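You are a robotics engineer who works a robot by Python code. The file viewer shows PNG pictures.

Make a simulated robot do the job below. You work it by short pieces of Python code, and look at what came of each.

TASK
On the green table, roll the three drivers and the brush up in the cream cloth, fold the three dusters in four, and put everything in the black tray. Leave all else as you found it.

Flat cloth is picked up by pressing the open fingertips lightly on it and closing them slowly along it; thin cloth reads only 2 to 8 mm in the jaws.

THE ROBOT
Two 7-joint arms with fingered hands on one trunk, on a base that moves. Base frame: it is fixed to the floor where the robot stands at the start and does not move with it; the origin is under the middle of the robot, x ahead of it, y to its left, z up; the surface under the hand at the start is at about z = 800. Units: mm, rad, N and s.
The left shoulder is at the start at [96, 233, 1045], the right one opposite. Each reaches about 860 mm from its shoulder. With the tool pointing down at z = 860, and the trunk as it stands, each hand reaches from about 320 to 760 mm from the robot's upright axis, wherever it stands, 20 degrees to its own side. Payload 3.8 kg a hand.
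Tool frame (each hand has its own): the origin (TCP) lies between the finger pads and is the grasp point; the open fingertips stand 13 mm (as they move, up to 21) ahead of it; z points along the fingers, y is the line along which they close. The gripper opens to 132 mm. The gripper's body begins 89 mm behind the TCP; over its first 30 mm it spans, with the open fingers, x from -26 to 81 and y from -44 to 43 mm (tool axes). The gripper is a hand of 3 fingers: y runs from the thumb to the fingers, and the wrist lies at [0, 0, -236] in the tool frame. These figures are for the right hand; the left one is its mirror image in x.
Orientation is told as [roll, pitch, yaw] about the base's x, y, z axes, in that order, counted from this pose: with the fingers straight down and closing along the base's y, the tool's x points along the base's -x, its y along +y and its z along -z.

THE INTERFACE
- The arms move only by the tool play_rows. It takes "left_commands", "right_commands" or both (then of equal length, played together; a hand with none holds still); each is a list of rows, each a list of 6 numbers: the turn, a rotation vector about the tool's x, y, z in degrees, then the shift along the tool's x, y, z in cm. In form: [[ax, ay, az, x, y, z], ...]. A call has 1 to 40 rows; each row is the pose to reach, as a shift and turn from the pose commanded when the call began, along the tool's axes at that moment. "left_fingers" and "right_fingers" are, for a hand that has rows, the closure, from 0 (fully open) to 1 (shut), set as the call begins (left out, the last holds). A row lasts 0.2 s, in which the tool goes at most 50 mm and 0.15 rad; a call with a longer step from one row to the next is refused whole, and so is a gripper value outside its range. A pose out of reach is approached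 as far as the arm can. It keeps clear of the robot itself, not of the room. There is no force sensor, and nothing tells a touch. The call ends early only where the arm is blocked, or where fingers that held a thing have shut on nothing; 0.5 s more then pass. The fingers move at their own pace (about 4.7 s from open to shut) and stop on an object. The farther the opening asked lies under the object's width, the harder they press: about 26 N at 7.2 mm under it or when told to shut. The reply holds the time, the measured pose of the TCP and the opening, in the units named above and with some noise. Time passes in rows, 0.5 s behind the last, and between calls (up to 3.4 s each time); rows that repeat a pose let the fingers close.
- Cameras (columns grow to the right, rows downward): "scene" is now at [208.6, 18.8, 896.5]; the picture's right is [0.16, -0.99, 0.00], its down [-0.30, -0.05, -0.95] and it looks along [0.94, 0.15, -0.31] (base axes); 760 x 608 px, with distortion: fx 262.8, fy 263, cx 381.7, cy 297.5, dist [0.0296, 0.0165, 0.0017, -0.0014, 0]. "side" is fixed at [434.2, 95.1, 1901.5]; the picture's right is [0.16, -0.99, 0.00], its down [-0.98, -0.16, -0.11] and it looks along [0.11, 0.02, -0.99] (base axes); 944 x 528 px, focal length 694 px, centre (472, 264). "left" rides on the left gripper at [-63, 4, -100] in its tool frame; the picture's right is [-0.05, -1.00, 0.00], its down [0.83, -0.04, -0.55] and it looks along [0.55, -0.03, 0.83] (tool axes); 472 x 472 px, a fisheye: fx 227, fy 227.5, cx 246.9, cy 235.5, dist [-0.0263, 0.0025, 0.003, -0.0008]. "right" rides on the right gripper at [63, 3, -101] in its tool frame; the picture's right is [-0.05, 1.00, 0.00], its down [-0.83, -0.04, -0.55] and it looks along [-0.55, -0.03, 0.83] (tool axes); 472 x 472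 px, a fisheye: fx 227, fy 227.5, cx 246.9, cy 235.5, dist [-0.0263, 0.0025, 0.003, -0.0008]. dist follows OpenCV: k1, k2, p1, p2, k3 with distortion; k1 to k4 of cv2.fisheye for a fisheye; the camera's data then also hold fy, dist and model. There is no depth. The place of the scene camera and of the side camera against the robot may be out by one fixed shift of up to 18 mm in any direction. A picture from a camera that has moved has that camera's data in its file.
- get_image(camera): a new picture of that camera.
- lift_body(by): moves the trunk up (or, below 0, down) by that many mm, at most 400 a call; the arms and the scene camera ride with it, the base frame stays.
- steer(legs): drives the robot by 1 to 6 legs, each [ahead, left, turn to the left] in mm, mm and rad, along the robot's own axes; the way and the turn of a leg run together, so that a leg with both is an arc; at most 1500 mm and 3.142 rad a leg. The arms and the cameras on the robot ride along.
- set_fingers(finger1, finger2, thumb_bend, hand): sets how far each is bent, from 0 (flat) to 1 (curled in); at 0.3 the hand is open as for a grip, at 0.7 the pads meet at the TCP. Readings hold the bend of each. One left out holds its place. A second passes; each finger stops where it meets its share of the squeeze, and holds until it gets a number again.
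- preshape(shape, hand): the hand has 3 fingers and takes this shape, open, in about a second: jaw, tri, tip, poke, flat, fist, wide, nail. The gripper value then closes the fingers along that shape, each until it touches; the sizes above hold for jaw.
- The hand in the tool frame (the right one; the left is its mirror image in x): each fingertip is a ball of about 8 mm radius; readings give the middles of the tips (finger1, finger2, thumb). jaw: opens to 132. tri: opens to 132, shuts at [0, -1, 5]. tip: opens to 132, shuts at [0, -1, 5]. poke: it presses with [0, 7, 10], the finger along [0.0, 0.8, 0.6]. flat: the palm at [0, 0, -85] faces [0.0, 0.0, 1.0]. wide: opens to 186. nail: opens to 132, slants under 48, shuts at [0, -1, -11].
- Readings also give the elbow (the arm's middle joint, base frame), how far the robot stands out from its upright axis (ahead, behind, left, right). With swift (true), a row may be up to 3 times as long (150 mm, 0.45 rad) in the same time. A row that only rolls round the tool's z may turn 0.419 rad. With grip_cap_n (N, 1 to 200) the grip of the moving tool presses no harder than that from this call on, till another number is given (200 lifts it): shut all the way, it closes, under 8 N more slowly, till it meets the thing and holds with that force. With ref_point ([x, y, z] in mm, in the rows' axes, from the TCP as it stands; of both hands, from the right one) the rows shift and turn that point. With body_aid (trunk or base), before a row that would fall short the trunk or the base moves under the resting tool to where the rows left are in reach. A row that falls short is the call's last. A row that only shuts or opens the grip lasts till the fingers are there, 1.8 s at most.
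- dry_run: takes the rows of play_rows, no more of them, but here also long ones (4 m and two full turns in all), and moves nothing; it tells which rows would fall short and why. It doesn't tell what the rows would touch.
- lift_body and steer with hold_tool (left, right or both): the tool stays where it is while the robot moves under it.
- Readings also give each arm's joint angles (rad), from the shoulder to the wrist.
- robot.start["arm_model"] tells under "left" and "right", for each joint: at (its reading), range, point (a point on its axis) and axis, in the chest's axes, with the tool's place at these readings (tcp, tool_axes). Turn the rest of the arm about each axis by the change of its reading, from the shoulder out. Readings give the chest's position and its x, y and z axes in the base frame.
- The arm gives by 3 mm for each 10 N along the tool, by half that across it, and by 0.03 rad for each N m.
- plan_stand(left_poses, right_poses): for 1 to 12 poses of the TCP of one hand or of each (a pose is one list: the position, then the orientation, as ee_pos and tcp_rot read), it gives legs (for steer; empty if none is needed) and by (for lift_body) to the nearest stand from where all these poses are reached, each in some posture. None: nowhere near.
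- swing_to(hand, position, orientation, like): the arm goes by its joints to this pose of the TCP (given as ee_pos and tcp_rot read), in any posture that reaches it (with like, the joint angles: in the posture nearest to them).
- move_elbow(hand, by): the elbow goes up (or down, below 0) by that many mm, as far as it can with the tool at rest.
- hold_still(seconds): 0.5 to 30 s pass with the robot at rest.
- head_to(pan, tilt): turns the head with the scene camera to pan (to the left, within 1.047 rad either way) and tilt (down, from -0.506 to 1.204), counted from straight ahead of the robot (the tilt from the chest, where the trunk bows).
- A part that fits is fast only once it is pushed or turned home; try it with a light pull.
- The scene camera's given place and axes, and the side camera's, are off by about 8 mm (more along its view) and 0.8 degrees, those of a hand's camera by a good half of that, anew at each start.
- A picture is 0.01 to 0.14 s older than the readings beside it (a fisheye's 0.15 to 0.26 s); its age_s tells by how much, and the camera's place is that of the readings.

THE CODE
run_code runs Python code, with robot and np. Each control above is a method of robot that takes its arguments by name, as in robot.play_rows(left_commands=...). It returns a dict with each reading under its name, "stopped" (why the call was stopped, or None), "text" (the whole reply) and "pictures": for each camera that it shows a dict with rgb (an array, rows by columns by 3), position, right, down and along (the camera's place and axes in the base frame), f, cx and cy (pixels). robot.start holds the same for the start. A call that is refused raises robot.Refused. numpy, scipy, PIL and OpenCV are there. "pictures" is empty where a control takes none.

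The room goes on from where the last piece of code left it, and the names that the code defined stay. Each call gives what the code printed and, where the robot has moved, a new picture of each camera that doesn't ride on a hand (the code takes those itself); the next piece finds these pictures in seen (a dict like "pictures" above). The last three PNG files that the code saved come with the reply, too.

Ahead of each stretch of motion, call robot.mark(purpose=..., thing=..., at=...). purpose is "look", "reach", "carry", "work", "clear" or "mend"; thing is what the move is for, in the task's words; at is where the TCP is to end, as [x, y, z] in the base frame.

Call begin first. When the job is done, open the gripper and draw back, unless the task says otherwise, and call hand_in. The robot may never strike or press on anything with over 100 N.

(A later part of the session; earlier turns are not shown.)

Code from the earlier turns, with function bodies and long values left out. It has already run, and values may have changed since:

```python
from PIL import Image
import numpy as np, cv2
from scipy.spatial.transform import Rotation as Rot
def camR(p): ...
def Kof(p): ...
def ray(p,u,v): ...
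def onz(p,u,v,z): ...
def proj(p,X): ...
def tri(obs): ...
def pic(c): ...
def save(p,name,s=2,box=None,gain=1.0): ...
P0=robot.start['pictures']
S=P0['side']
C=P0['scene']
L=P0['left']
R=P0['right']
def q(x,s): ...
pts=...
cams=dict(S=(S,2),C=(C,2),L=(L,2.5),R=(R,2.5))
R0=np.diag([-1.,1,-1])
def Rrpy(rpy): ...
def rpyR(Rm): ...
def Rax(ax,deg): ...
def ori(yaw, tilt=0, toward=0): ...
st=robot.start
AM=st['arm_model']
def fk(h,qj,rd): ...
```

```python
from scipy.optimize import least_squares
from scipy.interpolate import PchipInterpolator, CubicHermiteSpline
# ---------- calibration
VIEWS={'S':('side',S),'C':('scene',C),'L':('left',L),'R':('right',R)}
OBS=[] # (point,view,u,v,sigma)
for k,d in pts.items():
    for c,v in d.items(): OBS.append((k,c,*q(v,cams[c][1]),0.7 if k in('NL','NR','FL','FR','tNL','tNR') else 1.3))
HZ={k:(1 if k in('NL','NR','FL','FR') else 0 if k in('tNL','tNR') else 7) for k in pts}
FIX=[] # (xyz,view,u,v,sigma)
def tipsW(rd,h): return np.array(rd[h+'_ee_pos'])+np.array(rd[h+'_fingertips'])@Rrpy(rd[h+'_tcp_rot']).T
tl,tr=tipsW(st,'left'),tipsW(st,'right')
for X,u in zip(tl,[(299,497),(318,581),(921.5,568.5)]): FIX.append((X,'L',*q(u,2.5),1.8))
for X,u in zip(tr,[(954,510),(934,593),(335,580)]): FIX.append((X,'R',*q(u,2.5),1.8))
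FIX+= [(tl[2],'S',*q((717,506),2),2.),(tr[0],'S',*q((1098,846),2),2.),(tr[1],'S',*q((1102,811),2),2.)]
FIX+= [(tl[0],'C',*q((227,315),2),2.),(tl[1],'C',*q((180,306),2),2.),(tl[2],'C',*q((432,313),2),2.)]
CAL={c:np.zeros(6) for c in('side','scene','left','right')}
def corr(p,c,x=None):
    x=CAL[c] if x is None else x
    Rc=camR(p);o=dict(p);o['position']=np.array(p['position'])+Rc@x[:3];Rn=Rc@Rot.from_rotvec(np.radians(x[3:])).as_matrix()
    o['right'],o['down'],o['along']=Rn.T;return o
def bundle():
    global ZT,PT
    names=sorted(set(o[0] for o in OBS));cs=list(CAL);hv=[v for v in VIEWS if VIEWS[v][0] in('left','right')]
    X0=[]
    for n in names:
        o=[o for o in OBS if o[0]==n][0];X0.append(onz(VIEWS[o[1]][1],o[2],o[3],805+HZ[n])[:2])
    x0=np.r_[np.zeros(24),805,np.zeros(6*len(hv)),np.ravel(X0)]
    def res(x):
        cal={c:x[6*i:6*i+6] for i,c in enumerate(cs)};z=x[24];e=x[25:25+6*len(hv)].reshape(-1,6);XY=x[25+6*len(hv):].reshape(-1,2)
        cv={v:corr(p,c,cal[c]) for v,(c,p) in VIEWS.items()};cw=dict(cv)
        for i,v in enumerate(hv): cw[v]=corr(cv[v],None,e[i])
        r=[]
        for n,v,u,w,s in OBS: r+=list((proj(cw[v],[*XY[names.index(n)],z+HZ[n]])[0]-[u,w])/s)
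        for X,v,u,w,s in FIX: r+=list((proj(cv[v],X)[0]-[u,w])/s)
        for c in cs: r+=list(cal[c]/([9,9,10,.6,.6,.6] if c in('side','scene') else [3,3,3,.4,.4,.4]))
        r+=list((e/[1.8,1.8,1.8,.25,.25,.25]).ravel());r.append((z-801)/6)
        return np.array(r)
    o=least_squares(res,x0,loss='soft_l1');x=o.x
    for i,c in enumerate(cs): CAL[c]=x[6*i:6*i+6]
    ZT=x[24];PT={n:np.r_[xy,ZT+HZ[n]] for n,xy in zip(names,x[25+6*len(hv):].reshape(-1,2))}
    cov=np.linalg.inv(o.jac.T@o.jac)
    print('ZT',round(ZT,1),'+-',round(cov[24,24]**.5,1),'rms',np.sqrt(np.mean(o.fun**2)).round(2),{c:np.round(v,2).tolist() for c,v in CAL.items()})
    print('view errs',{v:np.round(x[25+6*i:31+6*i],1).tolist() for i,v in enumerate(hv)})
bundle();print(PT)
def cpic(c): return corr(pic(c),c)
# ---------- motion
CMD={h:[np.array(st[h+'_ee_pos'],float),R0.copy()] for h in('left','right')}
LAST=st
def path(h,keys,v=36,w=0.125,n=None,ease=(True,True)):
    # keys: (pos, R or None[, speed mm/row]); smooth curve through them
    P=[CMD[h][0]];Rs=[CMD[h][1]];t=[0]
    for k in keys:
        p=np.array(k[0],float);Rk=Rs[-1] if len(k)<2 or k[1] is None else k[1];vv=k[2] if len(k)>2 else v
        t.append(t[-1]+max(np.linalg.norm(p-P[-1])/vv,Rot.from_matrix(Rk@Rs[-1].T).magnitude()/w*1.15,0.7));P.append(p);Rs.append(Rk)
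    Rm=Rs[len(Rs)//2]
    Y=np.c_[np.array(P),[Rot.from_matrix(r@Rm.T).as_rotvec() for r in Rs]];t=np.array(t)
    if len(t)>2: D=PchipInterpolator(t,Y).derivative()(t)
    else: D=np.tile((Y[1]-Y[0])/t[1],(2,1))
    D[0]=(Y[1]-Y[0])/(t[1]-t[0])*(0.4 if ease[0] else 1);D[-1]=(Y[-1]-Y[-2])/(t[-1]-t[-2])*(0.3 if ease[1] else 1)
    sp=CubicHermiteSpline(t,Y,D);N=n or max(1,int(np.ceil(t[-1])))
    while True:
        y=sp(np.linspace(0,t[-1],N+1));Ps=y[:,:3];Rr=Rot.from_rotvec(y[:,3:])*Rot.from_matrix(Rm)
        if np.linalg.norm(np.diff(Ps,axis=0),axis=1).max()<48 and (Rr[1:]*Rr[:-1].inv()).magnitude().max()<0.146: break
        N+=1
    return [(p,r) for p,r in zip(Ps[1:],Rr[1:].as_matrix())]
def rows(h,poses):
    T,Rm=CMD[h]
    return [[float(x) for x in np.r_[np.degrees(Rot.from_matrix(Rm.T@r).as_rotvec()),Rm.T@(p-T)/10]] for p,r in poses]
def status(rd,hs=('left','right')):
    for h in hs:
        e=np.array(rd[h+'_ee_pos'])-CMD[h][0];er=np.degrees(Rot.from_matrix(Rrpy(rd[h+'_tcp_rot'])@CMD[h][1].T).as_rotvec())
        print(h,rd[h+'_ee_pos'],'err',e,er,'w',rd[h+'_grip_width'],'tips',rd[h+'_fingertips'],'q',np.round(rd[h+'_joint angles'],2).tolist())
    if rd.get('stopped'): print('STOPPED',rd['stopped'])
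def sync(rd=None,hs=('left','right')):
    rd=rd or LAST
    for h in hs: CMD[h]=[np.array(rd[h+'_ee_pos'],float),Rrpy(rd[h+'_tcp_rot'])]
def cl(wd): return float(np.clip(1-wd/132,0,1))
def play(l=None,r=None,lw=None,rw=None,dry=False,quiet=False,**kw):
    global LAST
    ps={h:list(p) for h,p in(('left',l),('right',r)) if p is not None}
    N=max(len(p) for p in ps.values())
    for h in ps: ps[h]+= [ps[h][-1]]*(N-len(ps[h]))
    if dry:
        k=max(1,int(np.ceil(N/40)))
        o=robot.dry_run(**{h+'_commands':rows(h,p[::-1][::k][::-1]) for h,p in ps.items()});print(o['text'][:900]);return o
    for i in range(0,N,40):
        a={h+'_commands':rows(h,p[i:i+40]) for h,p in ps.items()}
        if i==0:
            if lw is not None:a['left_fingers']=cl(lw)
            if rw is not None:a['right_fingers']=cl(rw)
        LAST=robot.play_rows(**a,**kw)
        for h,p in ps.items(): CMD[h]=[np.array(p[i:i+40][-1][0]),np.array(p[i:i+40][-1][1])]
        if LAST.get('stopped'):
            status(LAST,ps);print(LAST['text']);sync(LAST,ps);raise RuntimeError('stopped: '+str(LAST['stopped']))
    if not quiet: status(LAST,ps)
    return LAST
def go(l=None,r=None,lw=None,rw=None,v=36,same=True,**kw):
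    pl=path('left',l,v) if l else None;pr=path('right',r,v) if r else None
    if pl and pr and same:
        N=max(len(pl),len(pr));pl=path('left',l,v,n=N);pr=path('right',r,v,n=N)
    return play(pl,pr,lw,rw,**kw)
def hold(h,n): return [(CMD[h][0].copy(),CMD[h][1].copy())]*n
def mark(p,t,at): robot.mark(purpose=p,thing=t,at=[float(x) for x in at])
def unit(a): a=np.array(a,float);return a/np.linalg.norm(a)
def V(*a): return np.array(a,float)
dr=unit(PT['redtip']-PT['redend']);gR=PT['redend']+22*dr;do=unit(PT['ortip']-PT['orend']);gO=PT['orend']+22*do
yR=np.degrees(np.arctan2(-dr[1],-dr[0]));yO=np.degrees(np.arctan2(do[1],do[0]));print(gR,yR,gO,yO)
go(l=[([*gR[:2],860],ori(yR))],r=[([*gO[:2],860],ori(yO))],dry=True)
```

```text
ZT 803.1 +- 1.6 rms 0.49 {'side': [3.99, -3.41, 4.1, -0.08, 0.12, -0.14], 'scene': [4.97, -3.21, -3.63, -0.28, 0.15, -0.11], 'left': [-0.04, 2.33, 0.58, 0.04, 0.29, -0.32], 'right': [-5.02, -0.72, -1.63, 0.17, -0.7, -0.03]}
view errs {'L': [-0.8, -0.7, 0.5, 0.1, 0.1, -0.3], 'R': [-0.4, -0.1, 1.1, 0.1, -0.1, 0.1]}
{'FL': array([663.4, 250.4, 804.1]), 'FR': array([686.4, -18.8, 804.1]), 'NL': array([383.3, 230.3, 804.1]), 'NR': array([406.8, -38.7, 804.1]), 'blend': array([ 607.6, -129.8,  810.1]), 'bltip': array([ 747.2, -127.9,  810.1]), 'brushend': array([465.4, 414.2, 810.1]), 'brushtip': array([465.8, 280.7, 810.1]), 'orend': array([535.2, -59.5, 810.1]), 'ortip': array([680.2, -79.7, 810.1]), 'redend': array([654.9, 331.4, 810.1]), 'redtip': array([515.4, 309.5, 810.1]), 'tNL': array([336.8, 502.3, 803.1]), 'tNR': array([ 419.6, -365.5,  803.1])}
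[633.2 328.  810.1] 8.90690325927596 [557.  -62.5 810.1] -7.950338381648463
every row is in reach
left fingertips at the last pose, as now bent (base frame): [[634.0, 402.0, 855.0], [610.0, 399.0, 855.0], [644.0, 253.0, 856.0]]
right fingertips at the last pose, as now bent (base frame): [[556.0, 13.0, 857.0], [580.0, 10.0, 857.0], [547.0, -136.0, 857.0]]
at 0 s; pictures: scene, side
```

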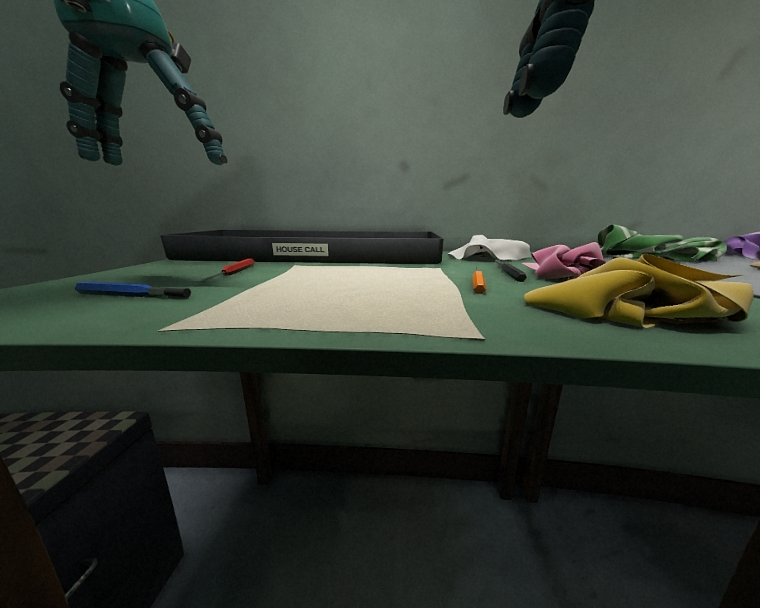

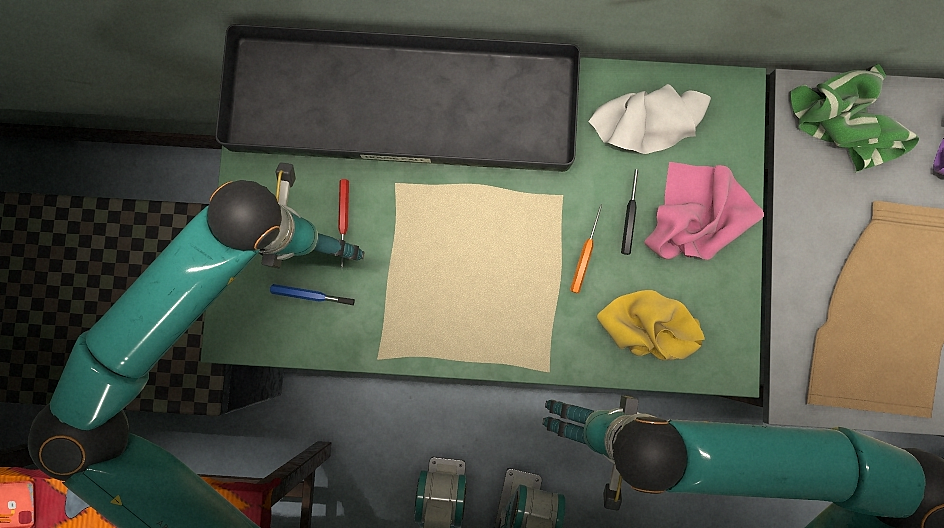

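```python
o=robot.get_image(camera='side');print(o.get('clock'),o.get('left_ee_pos'),o.get('right_ee_pos'))
mark('reach','red driver and orange driver',[*gR[:2],858])
go(l=[([615,329,915],ori(yR*.8)),([*gR[:2],858],ori(yR))],r=[([520,-70,925],ori(yO*.8)),([*gO[:2],858],ori(yO))],lw=44,rw=44,v=20)
L1=pic('left');R1=pic('right');RD1=robot.get_image(camera='side');status(RD1)
save(L1,'l.png',2.5,gain=1.3);save(R1,'r.png',2.5,gain=1.3)
print(LAST['text'])
```

```text
None None None
left [633.2, 327.2, 857.7] err [ 0.  -0.8 -0.3] [ 0.3 -0.1 -0.4] w 44.2 tips [[-12.0, 30.1, 4.8], [12.2, 29.8, 4.6], [0.4, -30.9, 4.3]] q [2.13, 1.21, -1.57, 1.19, -1.33, 1.51, -0.99]
right [557.4, -62.1, 859.6] err [0.4 0.4 1.6] [ 0.5 -0.5  0.2] w 43.6 tips [[12.1, 29.5, 5.4], [-12.8, 28.5, 4.7], [0.1, -31.0, 3.7]] q [2.1, 0.84, -1.3, 1.51, 1.68, -1.6, -0.29]
Traceback (most recent call last):
  File "code6", line 5, in <module>
    L1=pic('left');R1=pic('right');RD1=robot.get_image(camera='side');status(RD1)
                                                                      ~~~~~~^^^^^
  File "code5", line 72, in status
    e=np.array(rd[h+'_ee_pos'])-CMD[h][0];er=np.degrees(Rot.from_matrix(Rrpy(rd[h+'_tcp_rot'])@CMD[h][1].T).as_rotvec())
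               ~~^^^^^^^^^^^^^
KeyError: 'left_ee_pos'
at 3 s; pictures: scene, side
```

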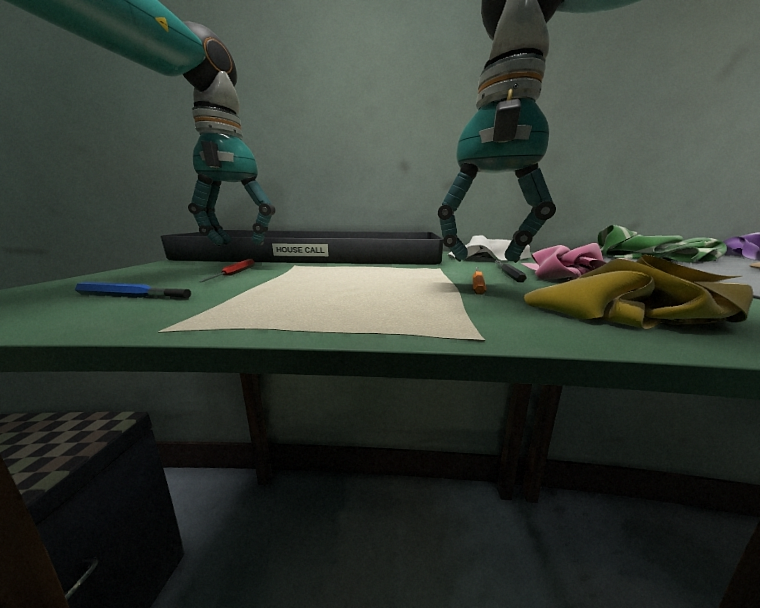

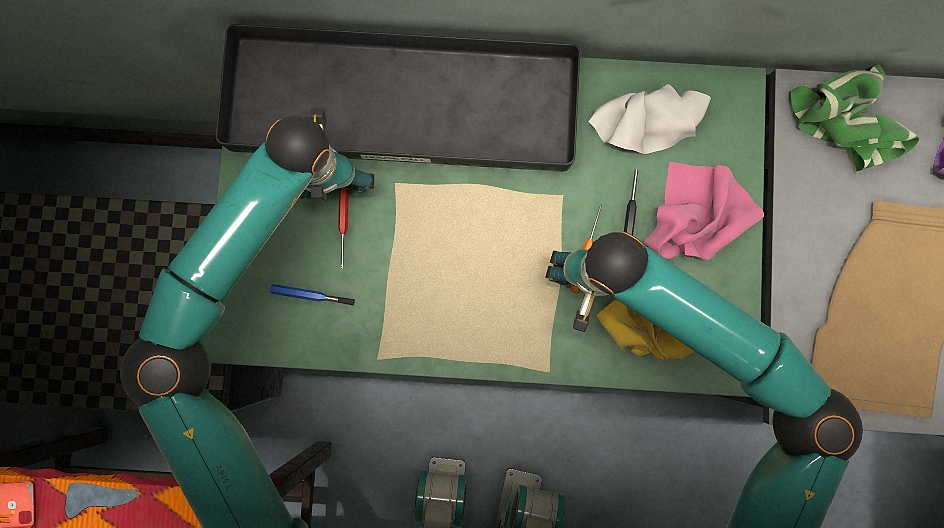

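```python
RD1=LAST;print(LAST['text'])
def overlay(p,c,name,rd=None,X=(),s=2.5,gain=1.3,box=None):
    pc=corr(p,c);a=cv2.resize(p['rgb'],None,fx=s,fy=s,interpolation=cv2.INTER_CUBIC)
    a=np.clip(255*(a/255.)**(1/gain),0,255).astype(np.uint8)
    if rd is not None:
        for h in ([c] if c in('left','right') else ['left','right']):
            for t in tipsW(rd,h):
                u=proj(pc,t)[0];cv2.circle(a,tuple(int(x) for x in (u+.5)*s),int(8/np.linalg.norm(t-pc['position'])*p['f']*s),(255,0,0),1)
    for x in X:
        u=proj(pc,x)[0];cv2.drawMarker(a,tuple(int(x) for x in (u+.5)*s),(0,255,255),cv2.MARKER_CROSS,12,1)
    if box: a=a[int(box[1]*s):int(box[3]*s),int(box[0]*s):int(box[2]*s)]
    Image.fromarray(a).save(name)
overlay(L1,'left','l.png',RD1,PT.values());overlay(R1,'right','r.png',RD1,PT.values())
```

```text
clock: 3.2
left_ee_pos: [633.2, 327.2, 857.7]
left_tcp_rot: [0.004, -0.003, 0.148]
left_grip_width: 44.2
left_shape: jaw
left_bend: [0.57, 0.57, 0.57]
left_fingertips: [[-12.0, 30.1, 4.8], [12.2, 29.8, 4.6], [0.4, -30.9, 4.3]]
left_joint angles: [2.126, 1.21, -1.567, 1.194, -1.326, 1.51, -0.99]
left_elbow: [350.0, 424.9, 1105.2]
right_ee_pos: [557.4, -62.1, 859.6]
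right_tcp_rot: [0.009, -0.007, -0.136]
right_grip_width: 43.6
right_shape: jaw
right_bend: [0.57, 0.57, 0.57]
right_fingertips: [[12.1, 29.5, 5.4], [-12.8, 28.5, 4.7], [0.1, -31.0, 3.7]]
right_joint angles: [2.096, 0.836, -1.302, 1.51, 1.679, -1.602, -0.291]
right_elbow: [406.1, -321.9, 1080.1]
left joints allow a turn about the tool's z of: [1.92, -4.014]
right joints allow a turn about the tool's z of: [3.316, -2.618]
trunk travel left (down, up): [-335.0, 146.0]
robot x, y, heading: [1.2, -0.8, 0.001]
stands out: [720.0, 280.0, 500.0, 380.0]
chest position: [49.2, 0.1, 1035.8]
chest axes: [[0.8648, 0.0, -0.5021], [0.0, 1.0, 0.0], [0.5021, 0.0, 0.8648]]
head pan, tilt: [0.157, 0.311]
at 3 s; pictures: l.png, r.png
```

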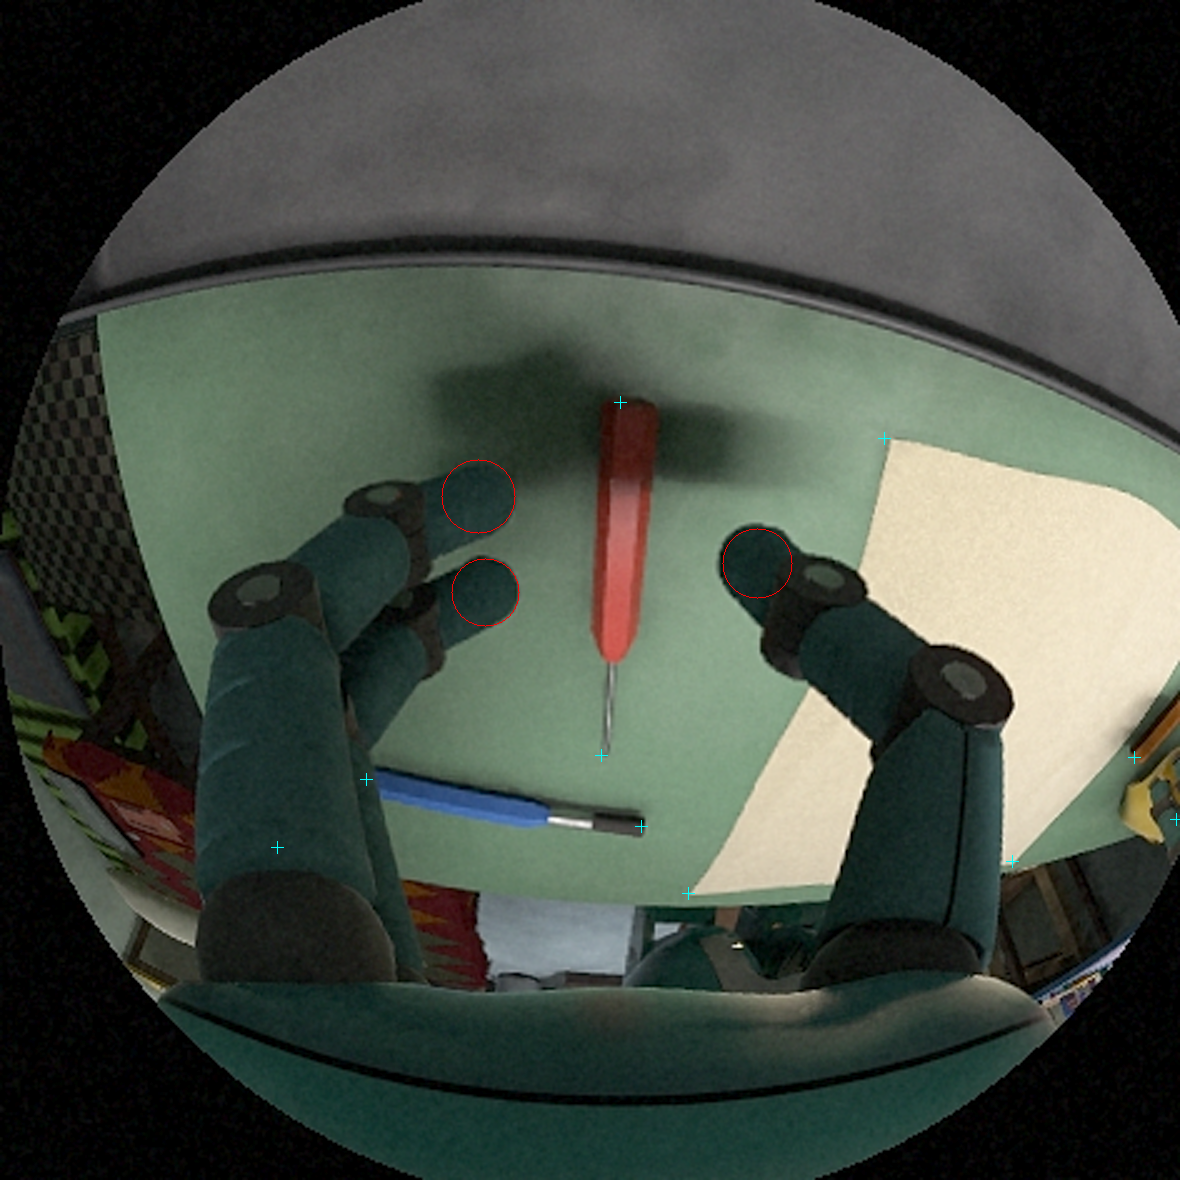

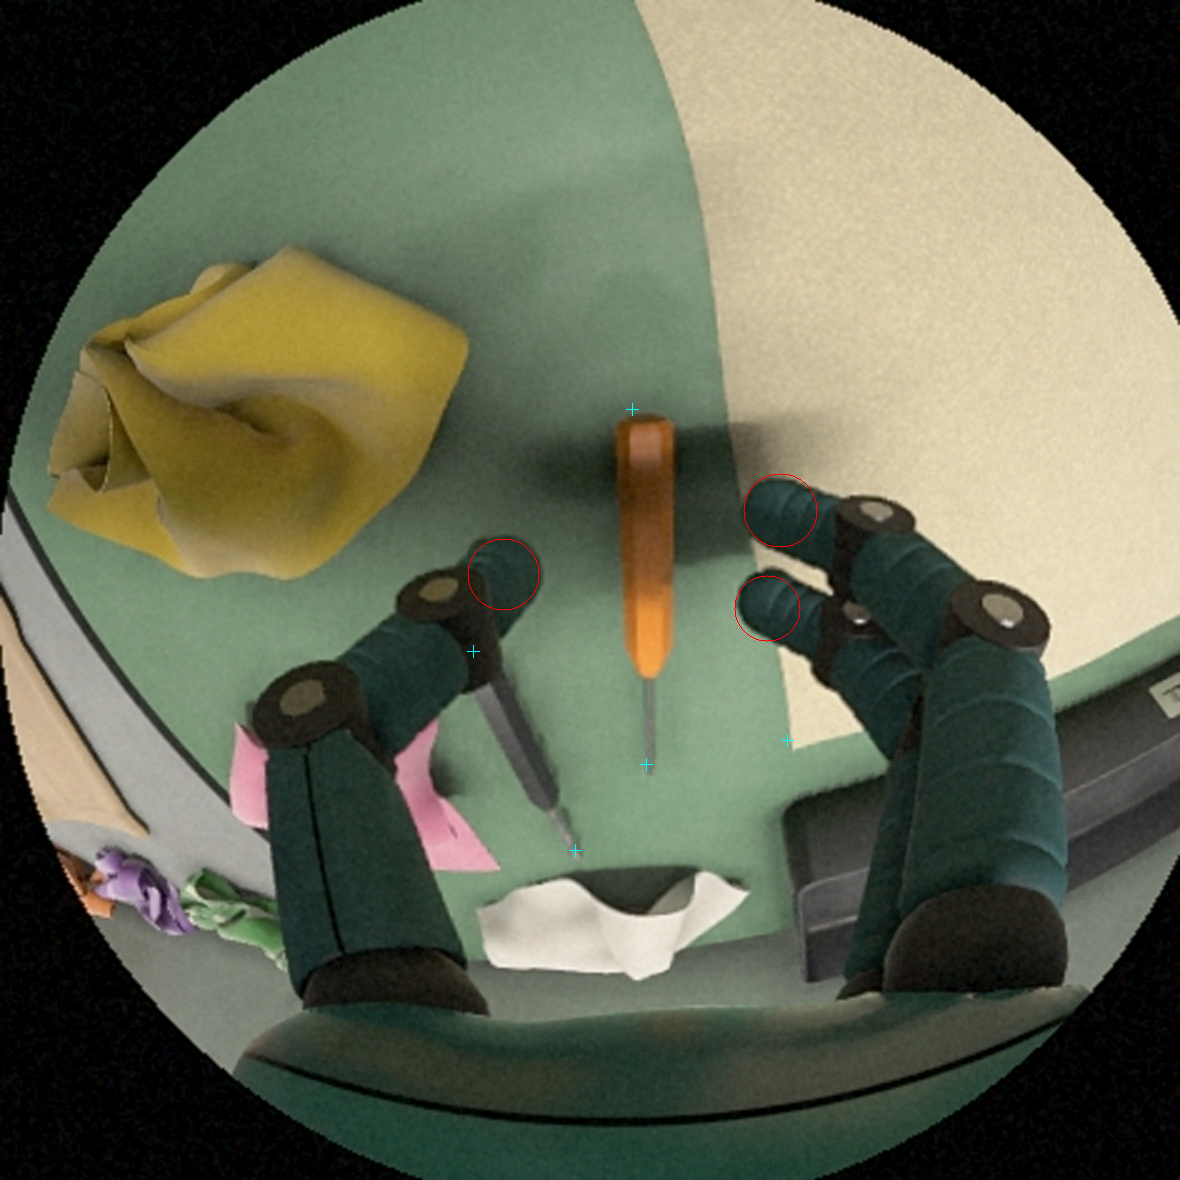

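```python
VIEWS['L1']=('left',L1);VIEWS['R1']=('right',R1)
for n,u in dict(redend=(629,400),redtip=(605,756),brushtip=(645,826),FL=(890,437),NL=(690,895)).items(): OBS.append((n,'L1',*q(u,2.5),1.))
for n,u in dict(orend=(645,415),ortip=(650,772),FR=(793,750),bltip=(579,857)).items(): OBS.append((n,'R1',*q(u,2.5),1.))
tl,tr=tipsW(RD1,'left'),tipsW(RD1,'right')
for X,u in zip(tl,[(479,496),(485,590),(755,561)]): FIX.append((X,'L1',*q(u,2.5),1.5))
for X,u in zip(tr,[(780,513),(768,601),(506,573)]): FIX.append((X,'R1',*q(u,2.5),1.5))
bundle();print(PT)
for p,c,a,b in((L1,'left',(629,400),(605,756)),(R1,'right',(645,415),(650,772))):
    pc=corr(p,c);A=onz(pc,*q(a,2.5),ZT+7);B=onz(pc,*q(b,2.5),ZT+7);d=unit(B-A);print(A,B,A+22*d,np.degrees(np.arctan2(d[1],d[0])))
pc=corr(R1,'right');print('handle w',np.linalg.norm(onz(pc,*q((618,480),2.5),ZT+7)-onz(pc,*q((675,480),2.5),ZT+7)),'len',np.linalg.norm(onz(pc,*q((645,415),2.5),ZT+7)-onz(pc,*q((650,678),2.5),ZT+7)))
save(seen['scene'],'c.png',5,(400,180,620,320),gain=1.3)
```

```text
ZT 804.1 +- 1.4 rms 0.5 {'side': [3.33, -2.61, 4.07, -0.0, 0.16, -0.13], 'scene': [4.63, -4.38, -3.28, -0.28, 0.2, -0.17], 'left': [-0.01, 2.68, 0.23, 0.09, 0.3, -0.32], 'right': [-5.21, -0.47, -1.89, 0.22, -0.73, -0.07]}
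view errs {'L': [-0.6, -0.7, 0.1, 0.1, 0.1, -0.2], 'R': [0.1, 0.5, 0.9, -0.0, -0.1, 0.1], 'L1': [-1.3, 0.3, 0.3, 0.0, -0.0, -0.0], 'R1': [-1.5, -1.6, 1.1, 0.1, -0.1, -0.1]}
{'FL': array([663.9, 250.2, 805.1]), 'FR': array([687.2, -18.6, 805.1]), 'NL': array([383.9, 230.3, 805.1]), 'NR': array([407.4, -38.4, 805.1]), 'blend': array([ 608. , -129.6,  811.1]), 'bltip': array([ 747.6, -127.7,  811.1]), 'brushend': array([466. , 413.8, 811.1]), 'brushtip': array([466.6, 280.4, 811.1]), 'orend': array([535.2, -58.4, 811.1]), 'ortip': array([680.7, -80.2, 811.1]), 'redend': array([655.4, 330.6, 811.1]), 'redtip': array([515.9, 309.2, 811.1]), 'tNL': array([337.8, 501.8, 804.1]), 'tNR': array([ 420.1, -365. ,  804.1])}
[656.1 329.2 811.1] [516.4 307.9 811.1] [634.3 325.8 811.1] -171.34076764130347
[537.1 -56.7 811.1] [685.  -79.2 811.1] [558.8 -60.  811.1] -8.661731381177086
handle w 16.222141395593447 len 94.70683002302006
at 3 s; pictures: c.png
```

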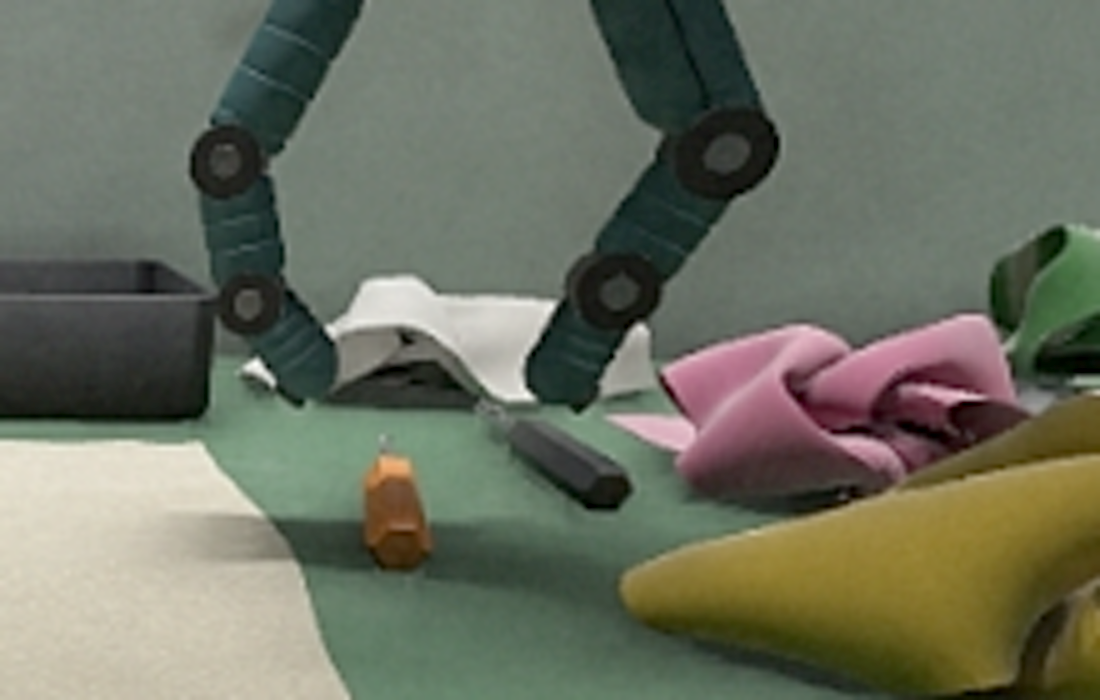

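```python
CMD['right'][1]=Rot.from_rotvec(np.radians([.45,-.45,.1])).as_matrix()@CMD['right'][1];CMD['right'][0]=CMD['right'][0]+V(.3,.3,.8)
CMD['left'][1]=Rot.from_rotvec(np.radians([.2,-.05,-.45])).as_matrix()@CMD['left'][1]
gR=V(634.3,325.8,818.3);gO=V(558.8,-60,818.8)
mark('reach','red driver and orange driver',gR)
go(l=[(gR,ori(8.7))],r=[(gO,ori(-8.5))],lw=30,rw=30,v=10)
play(hold('left',3),hold('right',3),lw=0,rw=0,grip_cap_n=12)
L2=pic('left');R2=pic('right');overlay(L2,'left','l.png',LAST,box=(120,100,380,340),s=3);overlay(R2,'right','r.png',LAST,box=(120,100,380,340),s=3)
save(pic('scene'),'c.png',3,(180,180,580,320),gain=1.3)
```

```text
left [634.6, 325.1, 818.8] err [ 0.3 -0.7  0.5] [-0.3 -0.2 -0.2] w 29.6 tips [[-11.5, 22.1, 4.6], [12.2, 21.6, 5.1], [0.4, -24.1, 4.3]] q [2.06, 1.19, -1.57, 1.2, -1.34, 1.44, -0.98]
right [558.4, -58.9, 819.9] err [-0.4  1.1  1.1] [-0.1 -0.1  0.1] w 29.8 tips [[12.2, 21.9, 4.6], [-11.0, 21.9, 4.9], [0.1, -23.7, 4.7]] q [2.04, 0.8, -1.32, 1.5, 1.63, -1.56, -0.28]
left [634.4, 325.0, 819.1] err [ 0.1 -0.8  0.8] [-0.2 -0.3 -0.2] w 8.6 tips [[-12.4, 12.9, 4.8], [11.5, 12.5, 5.1], [-0.1, -10.4, 3.6]] q [2.06, 1.19, -1.57, 1.2, -1.34, 1.44, -0.98]
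right [558.7, -58.7, 822.0] err [-0.1  1.3  3.2] [-0.  -0.2  0.2] w 12.0 tips [[12.2, 10.9, 3.7], [-11.7, 11.2, 4.4], [-0.5, -13.4, 2.7]] q [2.04, 0.8, -1.32, 1.5, 1.63, -1.56, -0.28]
at 6 s; pictures: scene, side, l.png, r.png, c.png
```

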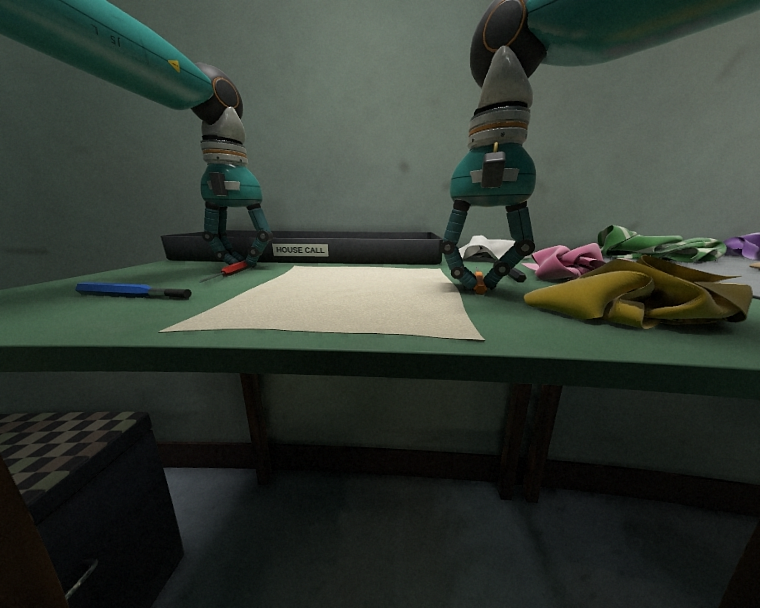

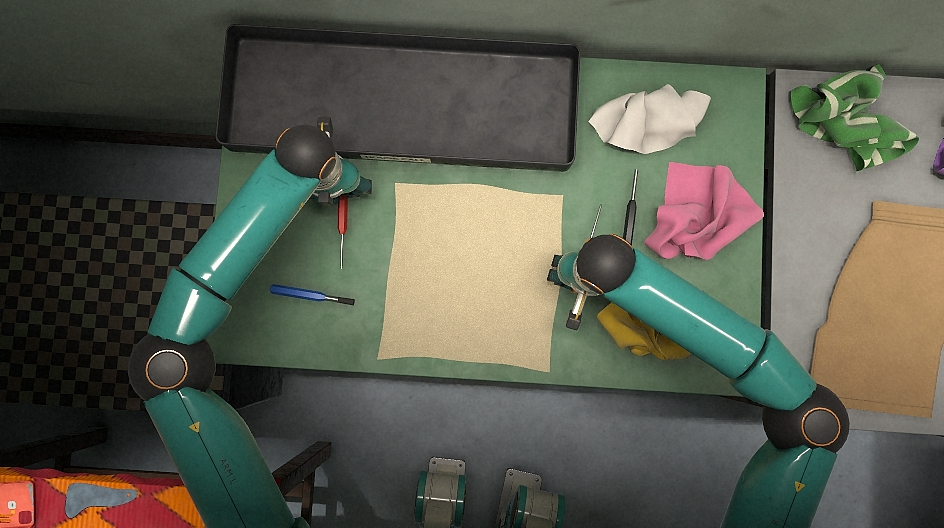

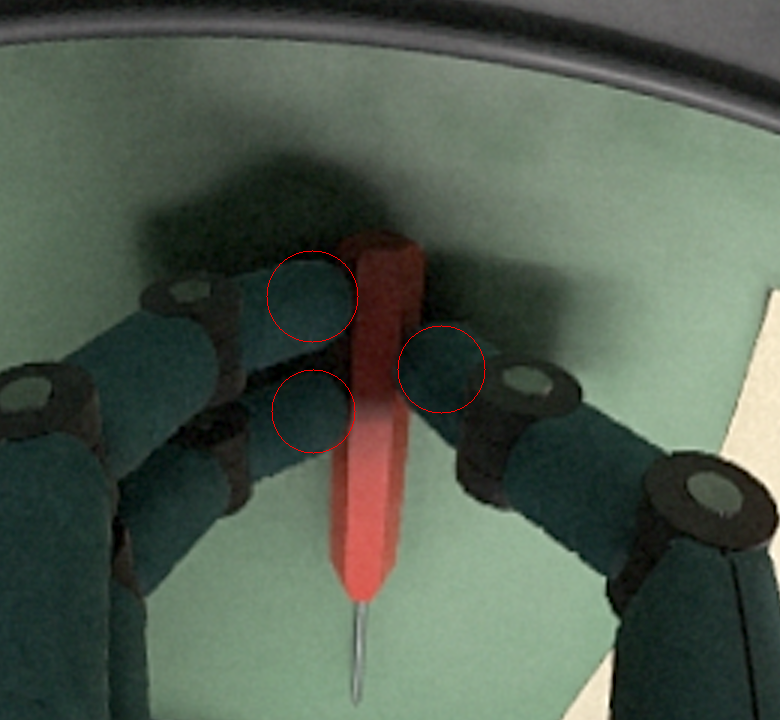

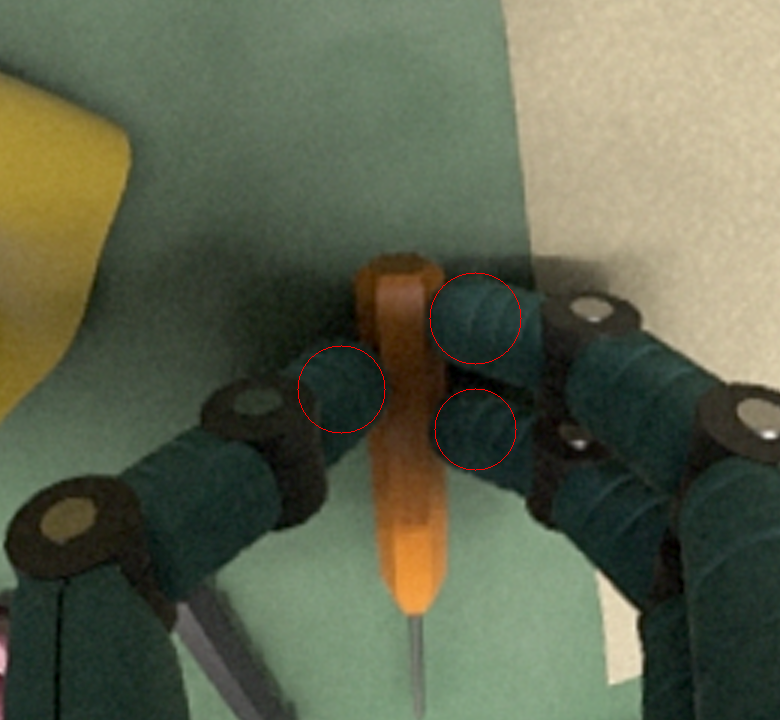

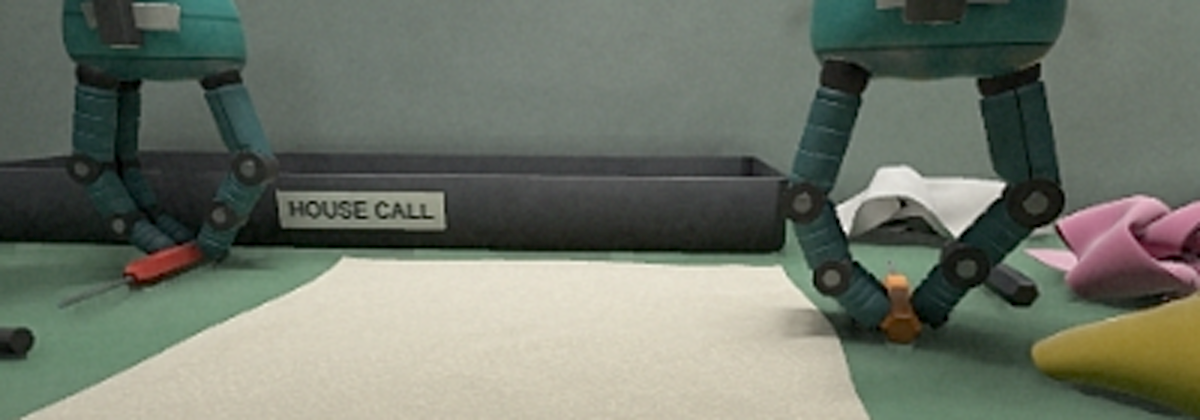

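```python
def ortho(p,c,x0=300,x1=980,y0=-400,y1=580,z=None,s=1.6,grid=50,gain=1.0):
    # top view, up = +x, right = -y
    z=ZT if z is None else z;pc=corr(p,c)
    xs=x1-(np.arange(int((x1-x0)*s))+.5)/s;ys=y1-(np.arange(int((y1-y0)*s))+.5)/s
    X,Y=np.meshgrid(xs,ys,indexing='ij');uv=proj(pc,np.c_[X.ravel(),Y.ravel(),np.full(X.size,z)]).astype(np.float32)
    a=cv2.remap(p['rgb'],uv[:,0].reshape(X.shape),uv[:,1].reshape(X.shape),cv2.INTER_CUBIC)
    if gain!=1:a=np.clip(255*(a/255.)**(1/gain),0,255).astype(np.uint8)
    if grid:
        for x in range(int(np.ceil(x0/grid))*grid,int(x1),grid):
            cv2.putText(a,str(x),(2,int((x1-x)*s)+4),0,.45,(255,255,0),1)
            for y in range(int(np.ceil(y0/grid))*grid,int(y1),grid):
                cv2.drawMarker(a,(int((y1-y)*s),int((x1-x)*s)),(0,255,255),cv2.MARKER_CROSS,7,1)
        for y in range(int(np.ceil(y0/grid))*grid,int(y1),grid): cv2.putText(a,str(y),(int((y1-y)*s)-14,12),0,.45,(255,255,0),1)
    return a,X,Y
def top(name='t.png',p=None,c='side',**k): Image.fromarray(ortho(p or pic(c),c,**k)[0]).save(name)
a,X,Y=ortho(S,'side',s=1,grid=0);m=(a[...,0]>170)&(a[...,1]>150)&(a[...,2]<185)&(a[...,2]>100)&(Y>-45)&(Y<260)&(X>370)&(X<700)
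A0=4.5;U=V(np.cos(np.radians(A0)),np.sin(np.radians(A0)),0);W=V(-U[1],U[0],0);O=V(395.6,96,0)
ss=(X[m]-O[0])*U[0]+(Y[m]-O[1])*U[1];vv=(X[m]-O[0])*W[0]+(Y[m]-O[1])*W[1]
for s_ in range(10,280,30): k=abs(ss-s_)<1;print('s',s_,vv[k].min().round(),vv[k].max().round())
for v_ in range(-120,130,30): k=abs(vv-v_)<1;print('v',v_,ss[k].min().round(),ss[k].max().round())
def SV(s,v,z): return O+s*U+v*W+V(0,0,z)
YC=90+A0
mark('carry','red driver',SV(125,62,820))
k1=[(gR+V(0,0,22),None,10),([600,270,870],ori(40)),(SV(127,66,848),ori(YC))]
go(l=k1,dry=True)
go(l=k1)
overlay(pic('left'),'left','l.png',LAST)
```

```text
s 10 -134.0 133.0
s 40 -133.0 131.0
s 70 -134.0 130.0
s 100 -137.0 131.0
s 130 -140.0 131.0
s 160 -142.0 128.0
s 190 -141.0 127.0
s 220 -138.0 127.0
s 250 -137.0 129.0
v -120 2.0 281.0
v -90 6.0 281.0
v -60 8.0 283.0
v -30 8.0 287.0
v 0 8.0 289.0
v 30 8.0 287.0
v 60 10.0 284.0
v 90 7.0 282.0
v 120 1.0 280.0
every row is in reach
left fingertips at the last pose, as now bent (base frame): [[503.0, 182.0, 843.0], [505.0, 158.0, 843.0], [528.0, 172.0, 844.0]]
left [619.8, 301.4, 861.9] err [102.8 129.6  13.9] [ -0.3  -0.  -72.2] w 0.0 tips [[-11.4, 5.6, 4.3], [12.5, 5.0, 4.8], [0.1, -3.8, 4.3]] q [2.14, 1.22, -1.55, 1.29, -1.32, 1.51, -0.66]
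STOPPED stopped in row 6 (left hand): the held thing left the tool; the commanded pose is now the measured one
clock: 8.3
left_ee_pos: [619.8, 301.4, 861.9]
left_tcp_rot: [-0.003, 0.004, 0.389]
left_grip_width: 0.0
left_shape: jaw
left_bend: [0.71, 0.71, 0.7]
left_fingertips: [[-11.4, 5.6, 4.3], [12.5, 5.0, 4.8], [0.1, -3.8, 4.3]]
left_joint angles: [2.136, 1.218, -1.552, 1.29, -1.323, 1.513, -0.658]
left_elbow: [347.9, 425.9, 1108.1]
right_ee_pos: [558.6, -58.5, 822.7]
right_tcp_rot: [-0.002, -0.002, -0.145]
right_grip_width: 12.0
right_shape: jaw
right_bend: [0.69, 0.69, 0.66]
right_fingertips: [[12.2, 10.9, 3.7], [-11.7, 11.2, 4.4], [-0.5, -13.4, 2.7]]
right_joint angles: [2.042, 0.805, -1.323, 1.499, 1.63, -1.562, -0.279]
right_elbow: [409.0, -316.8, 1059.9]
left joints allow a turn about the tool's z of: [2.269, -3.665]
trunk travel left (down, up): [-336.0, 145.0]
robot x, y, heading: [1.2, -0.8, 0.001]
stands out: [700.0, 280.0, 500.0, 380.0]
chest position: [49.1, 0.1, 1035.8]
chest axes: [[0.8648, 0.0, -0.5021], [0.0, 1.0, 0.0], [0.5021, 0.0, 0.8648]]
head pan, tilt: [0.157, 0.311]
stopped in row 6 (left hand): the held thing left the tool; the commanded pose is now the measured one
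Traceback (most recent call last):
  File "code10", line 27, in <module>
    go(l=k1)
    ~~^^^^^^
  File "code5", line 102, in go
    return play(pl,pr,lw,rw,**kw)
  File "code5", line 95, in play
    status(LAST,ps);print(LAST['text']);sync(LAST,ps);raise RuntimeError('stopped: '+str(LAST['stopped']))
                                                      ^^^^^^^^^^^^^^^^^^^^^^^^^^^^^^^^^^^^^^^^^^^^^^^^^^^^
RuntimeError: stopped: stopped in row 6 (left hand): the held thing left the tool; the commanded pose is now the measured one
at 9 s; pictures: scene, side
```

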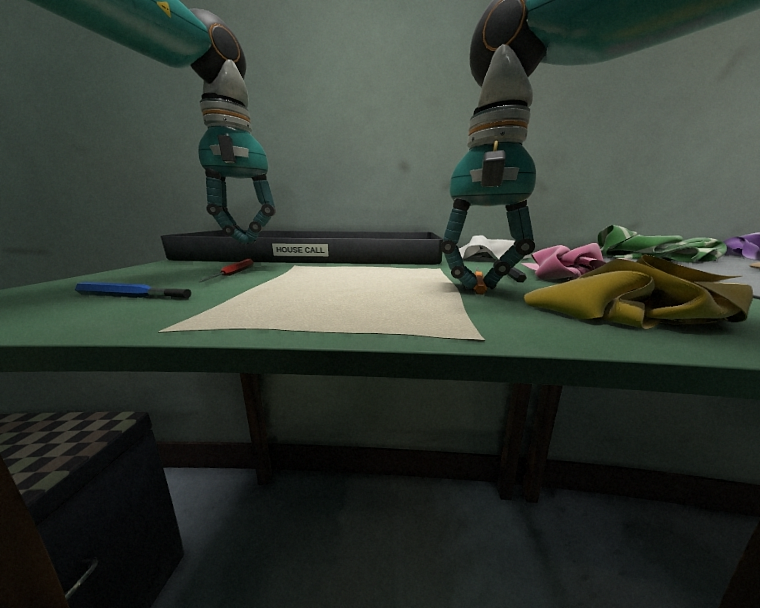

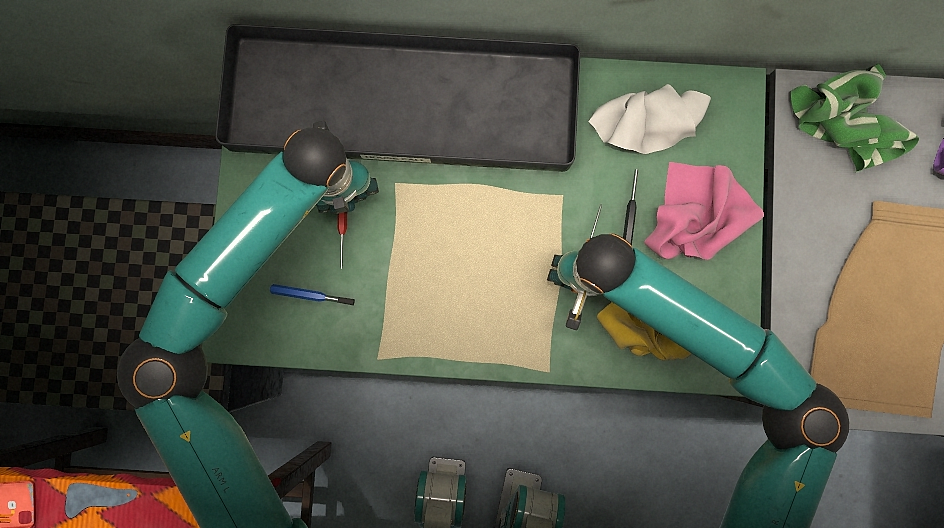

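```python
mark('mend','red driver and orange driver',[632,325.5,815])
pl=path('left',[([630,322,845],ori(11)),([632,325.5,816],ori(8.7),8)],v=10)
pr=hold('right',4)+path('right',[([558.8,-60.5,816],ori(-8.5))],v=2)
play(pl,pr,lw=30,rw=30)
save(pic('scene'),'c.png',5,(200,220,560,310),gain=1.4)
overlay(pic('left'),'left','l.png',LAST,box=(120,100,380,340),s=3);overlay(pic('right'),'right','r.png',LAST,box=(120,100,380,340),s=3)
```

```text
left [631.9, 325.2, 816.1] err [-0.1 -0.3  0.1] [ 0.1 -0.1  0.2] w 29.6 tips [[-11.5, 22.6, 4.8], [12.1, 23.2, 4.4], [0.6, -23.7, 3.6]] q [2.04, 1.2, -1.54, 1.22, -1.36, 1.44, -0.96]
right [558.3, -58.9, 819.9] err [-0.5  1.6  3.9] [ 0.1 -0.1  0.2] w 29.6 tips [[12.0, 23.2, 5.1], [-11.5, 23.1, 5.3], [-0.2, -24.1, 3.8]] q [2.04, 0.81, -1.32, 1.5, 1.62, -1.56, -0.28]
at 10 s; pictures: scene, side, c.png, l.png, r.png
```

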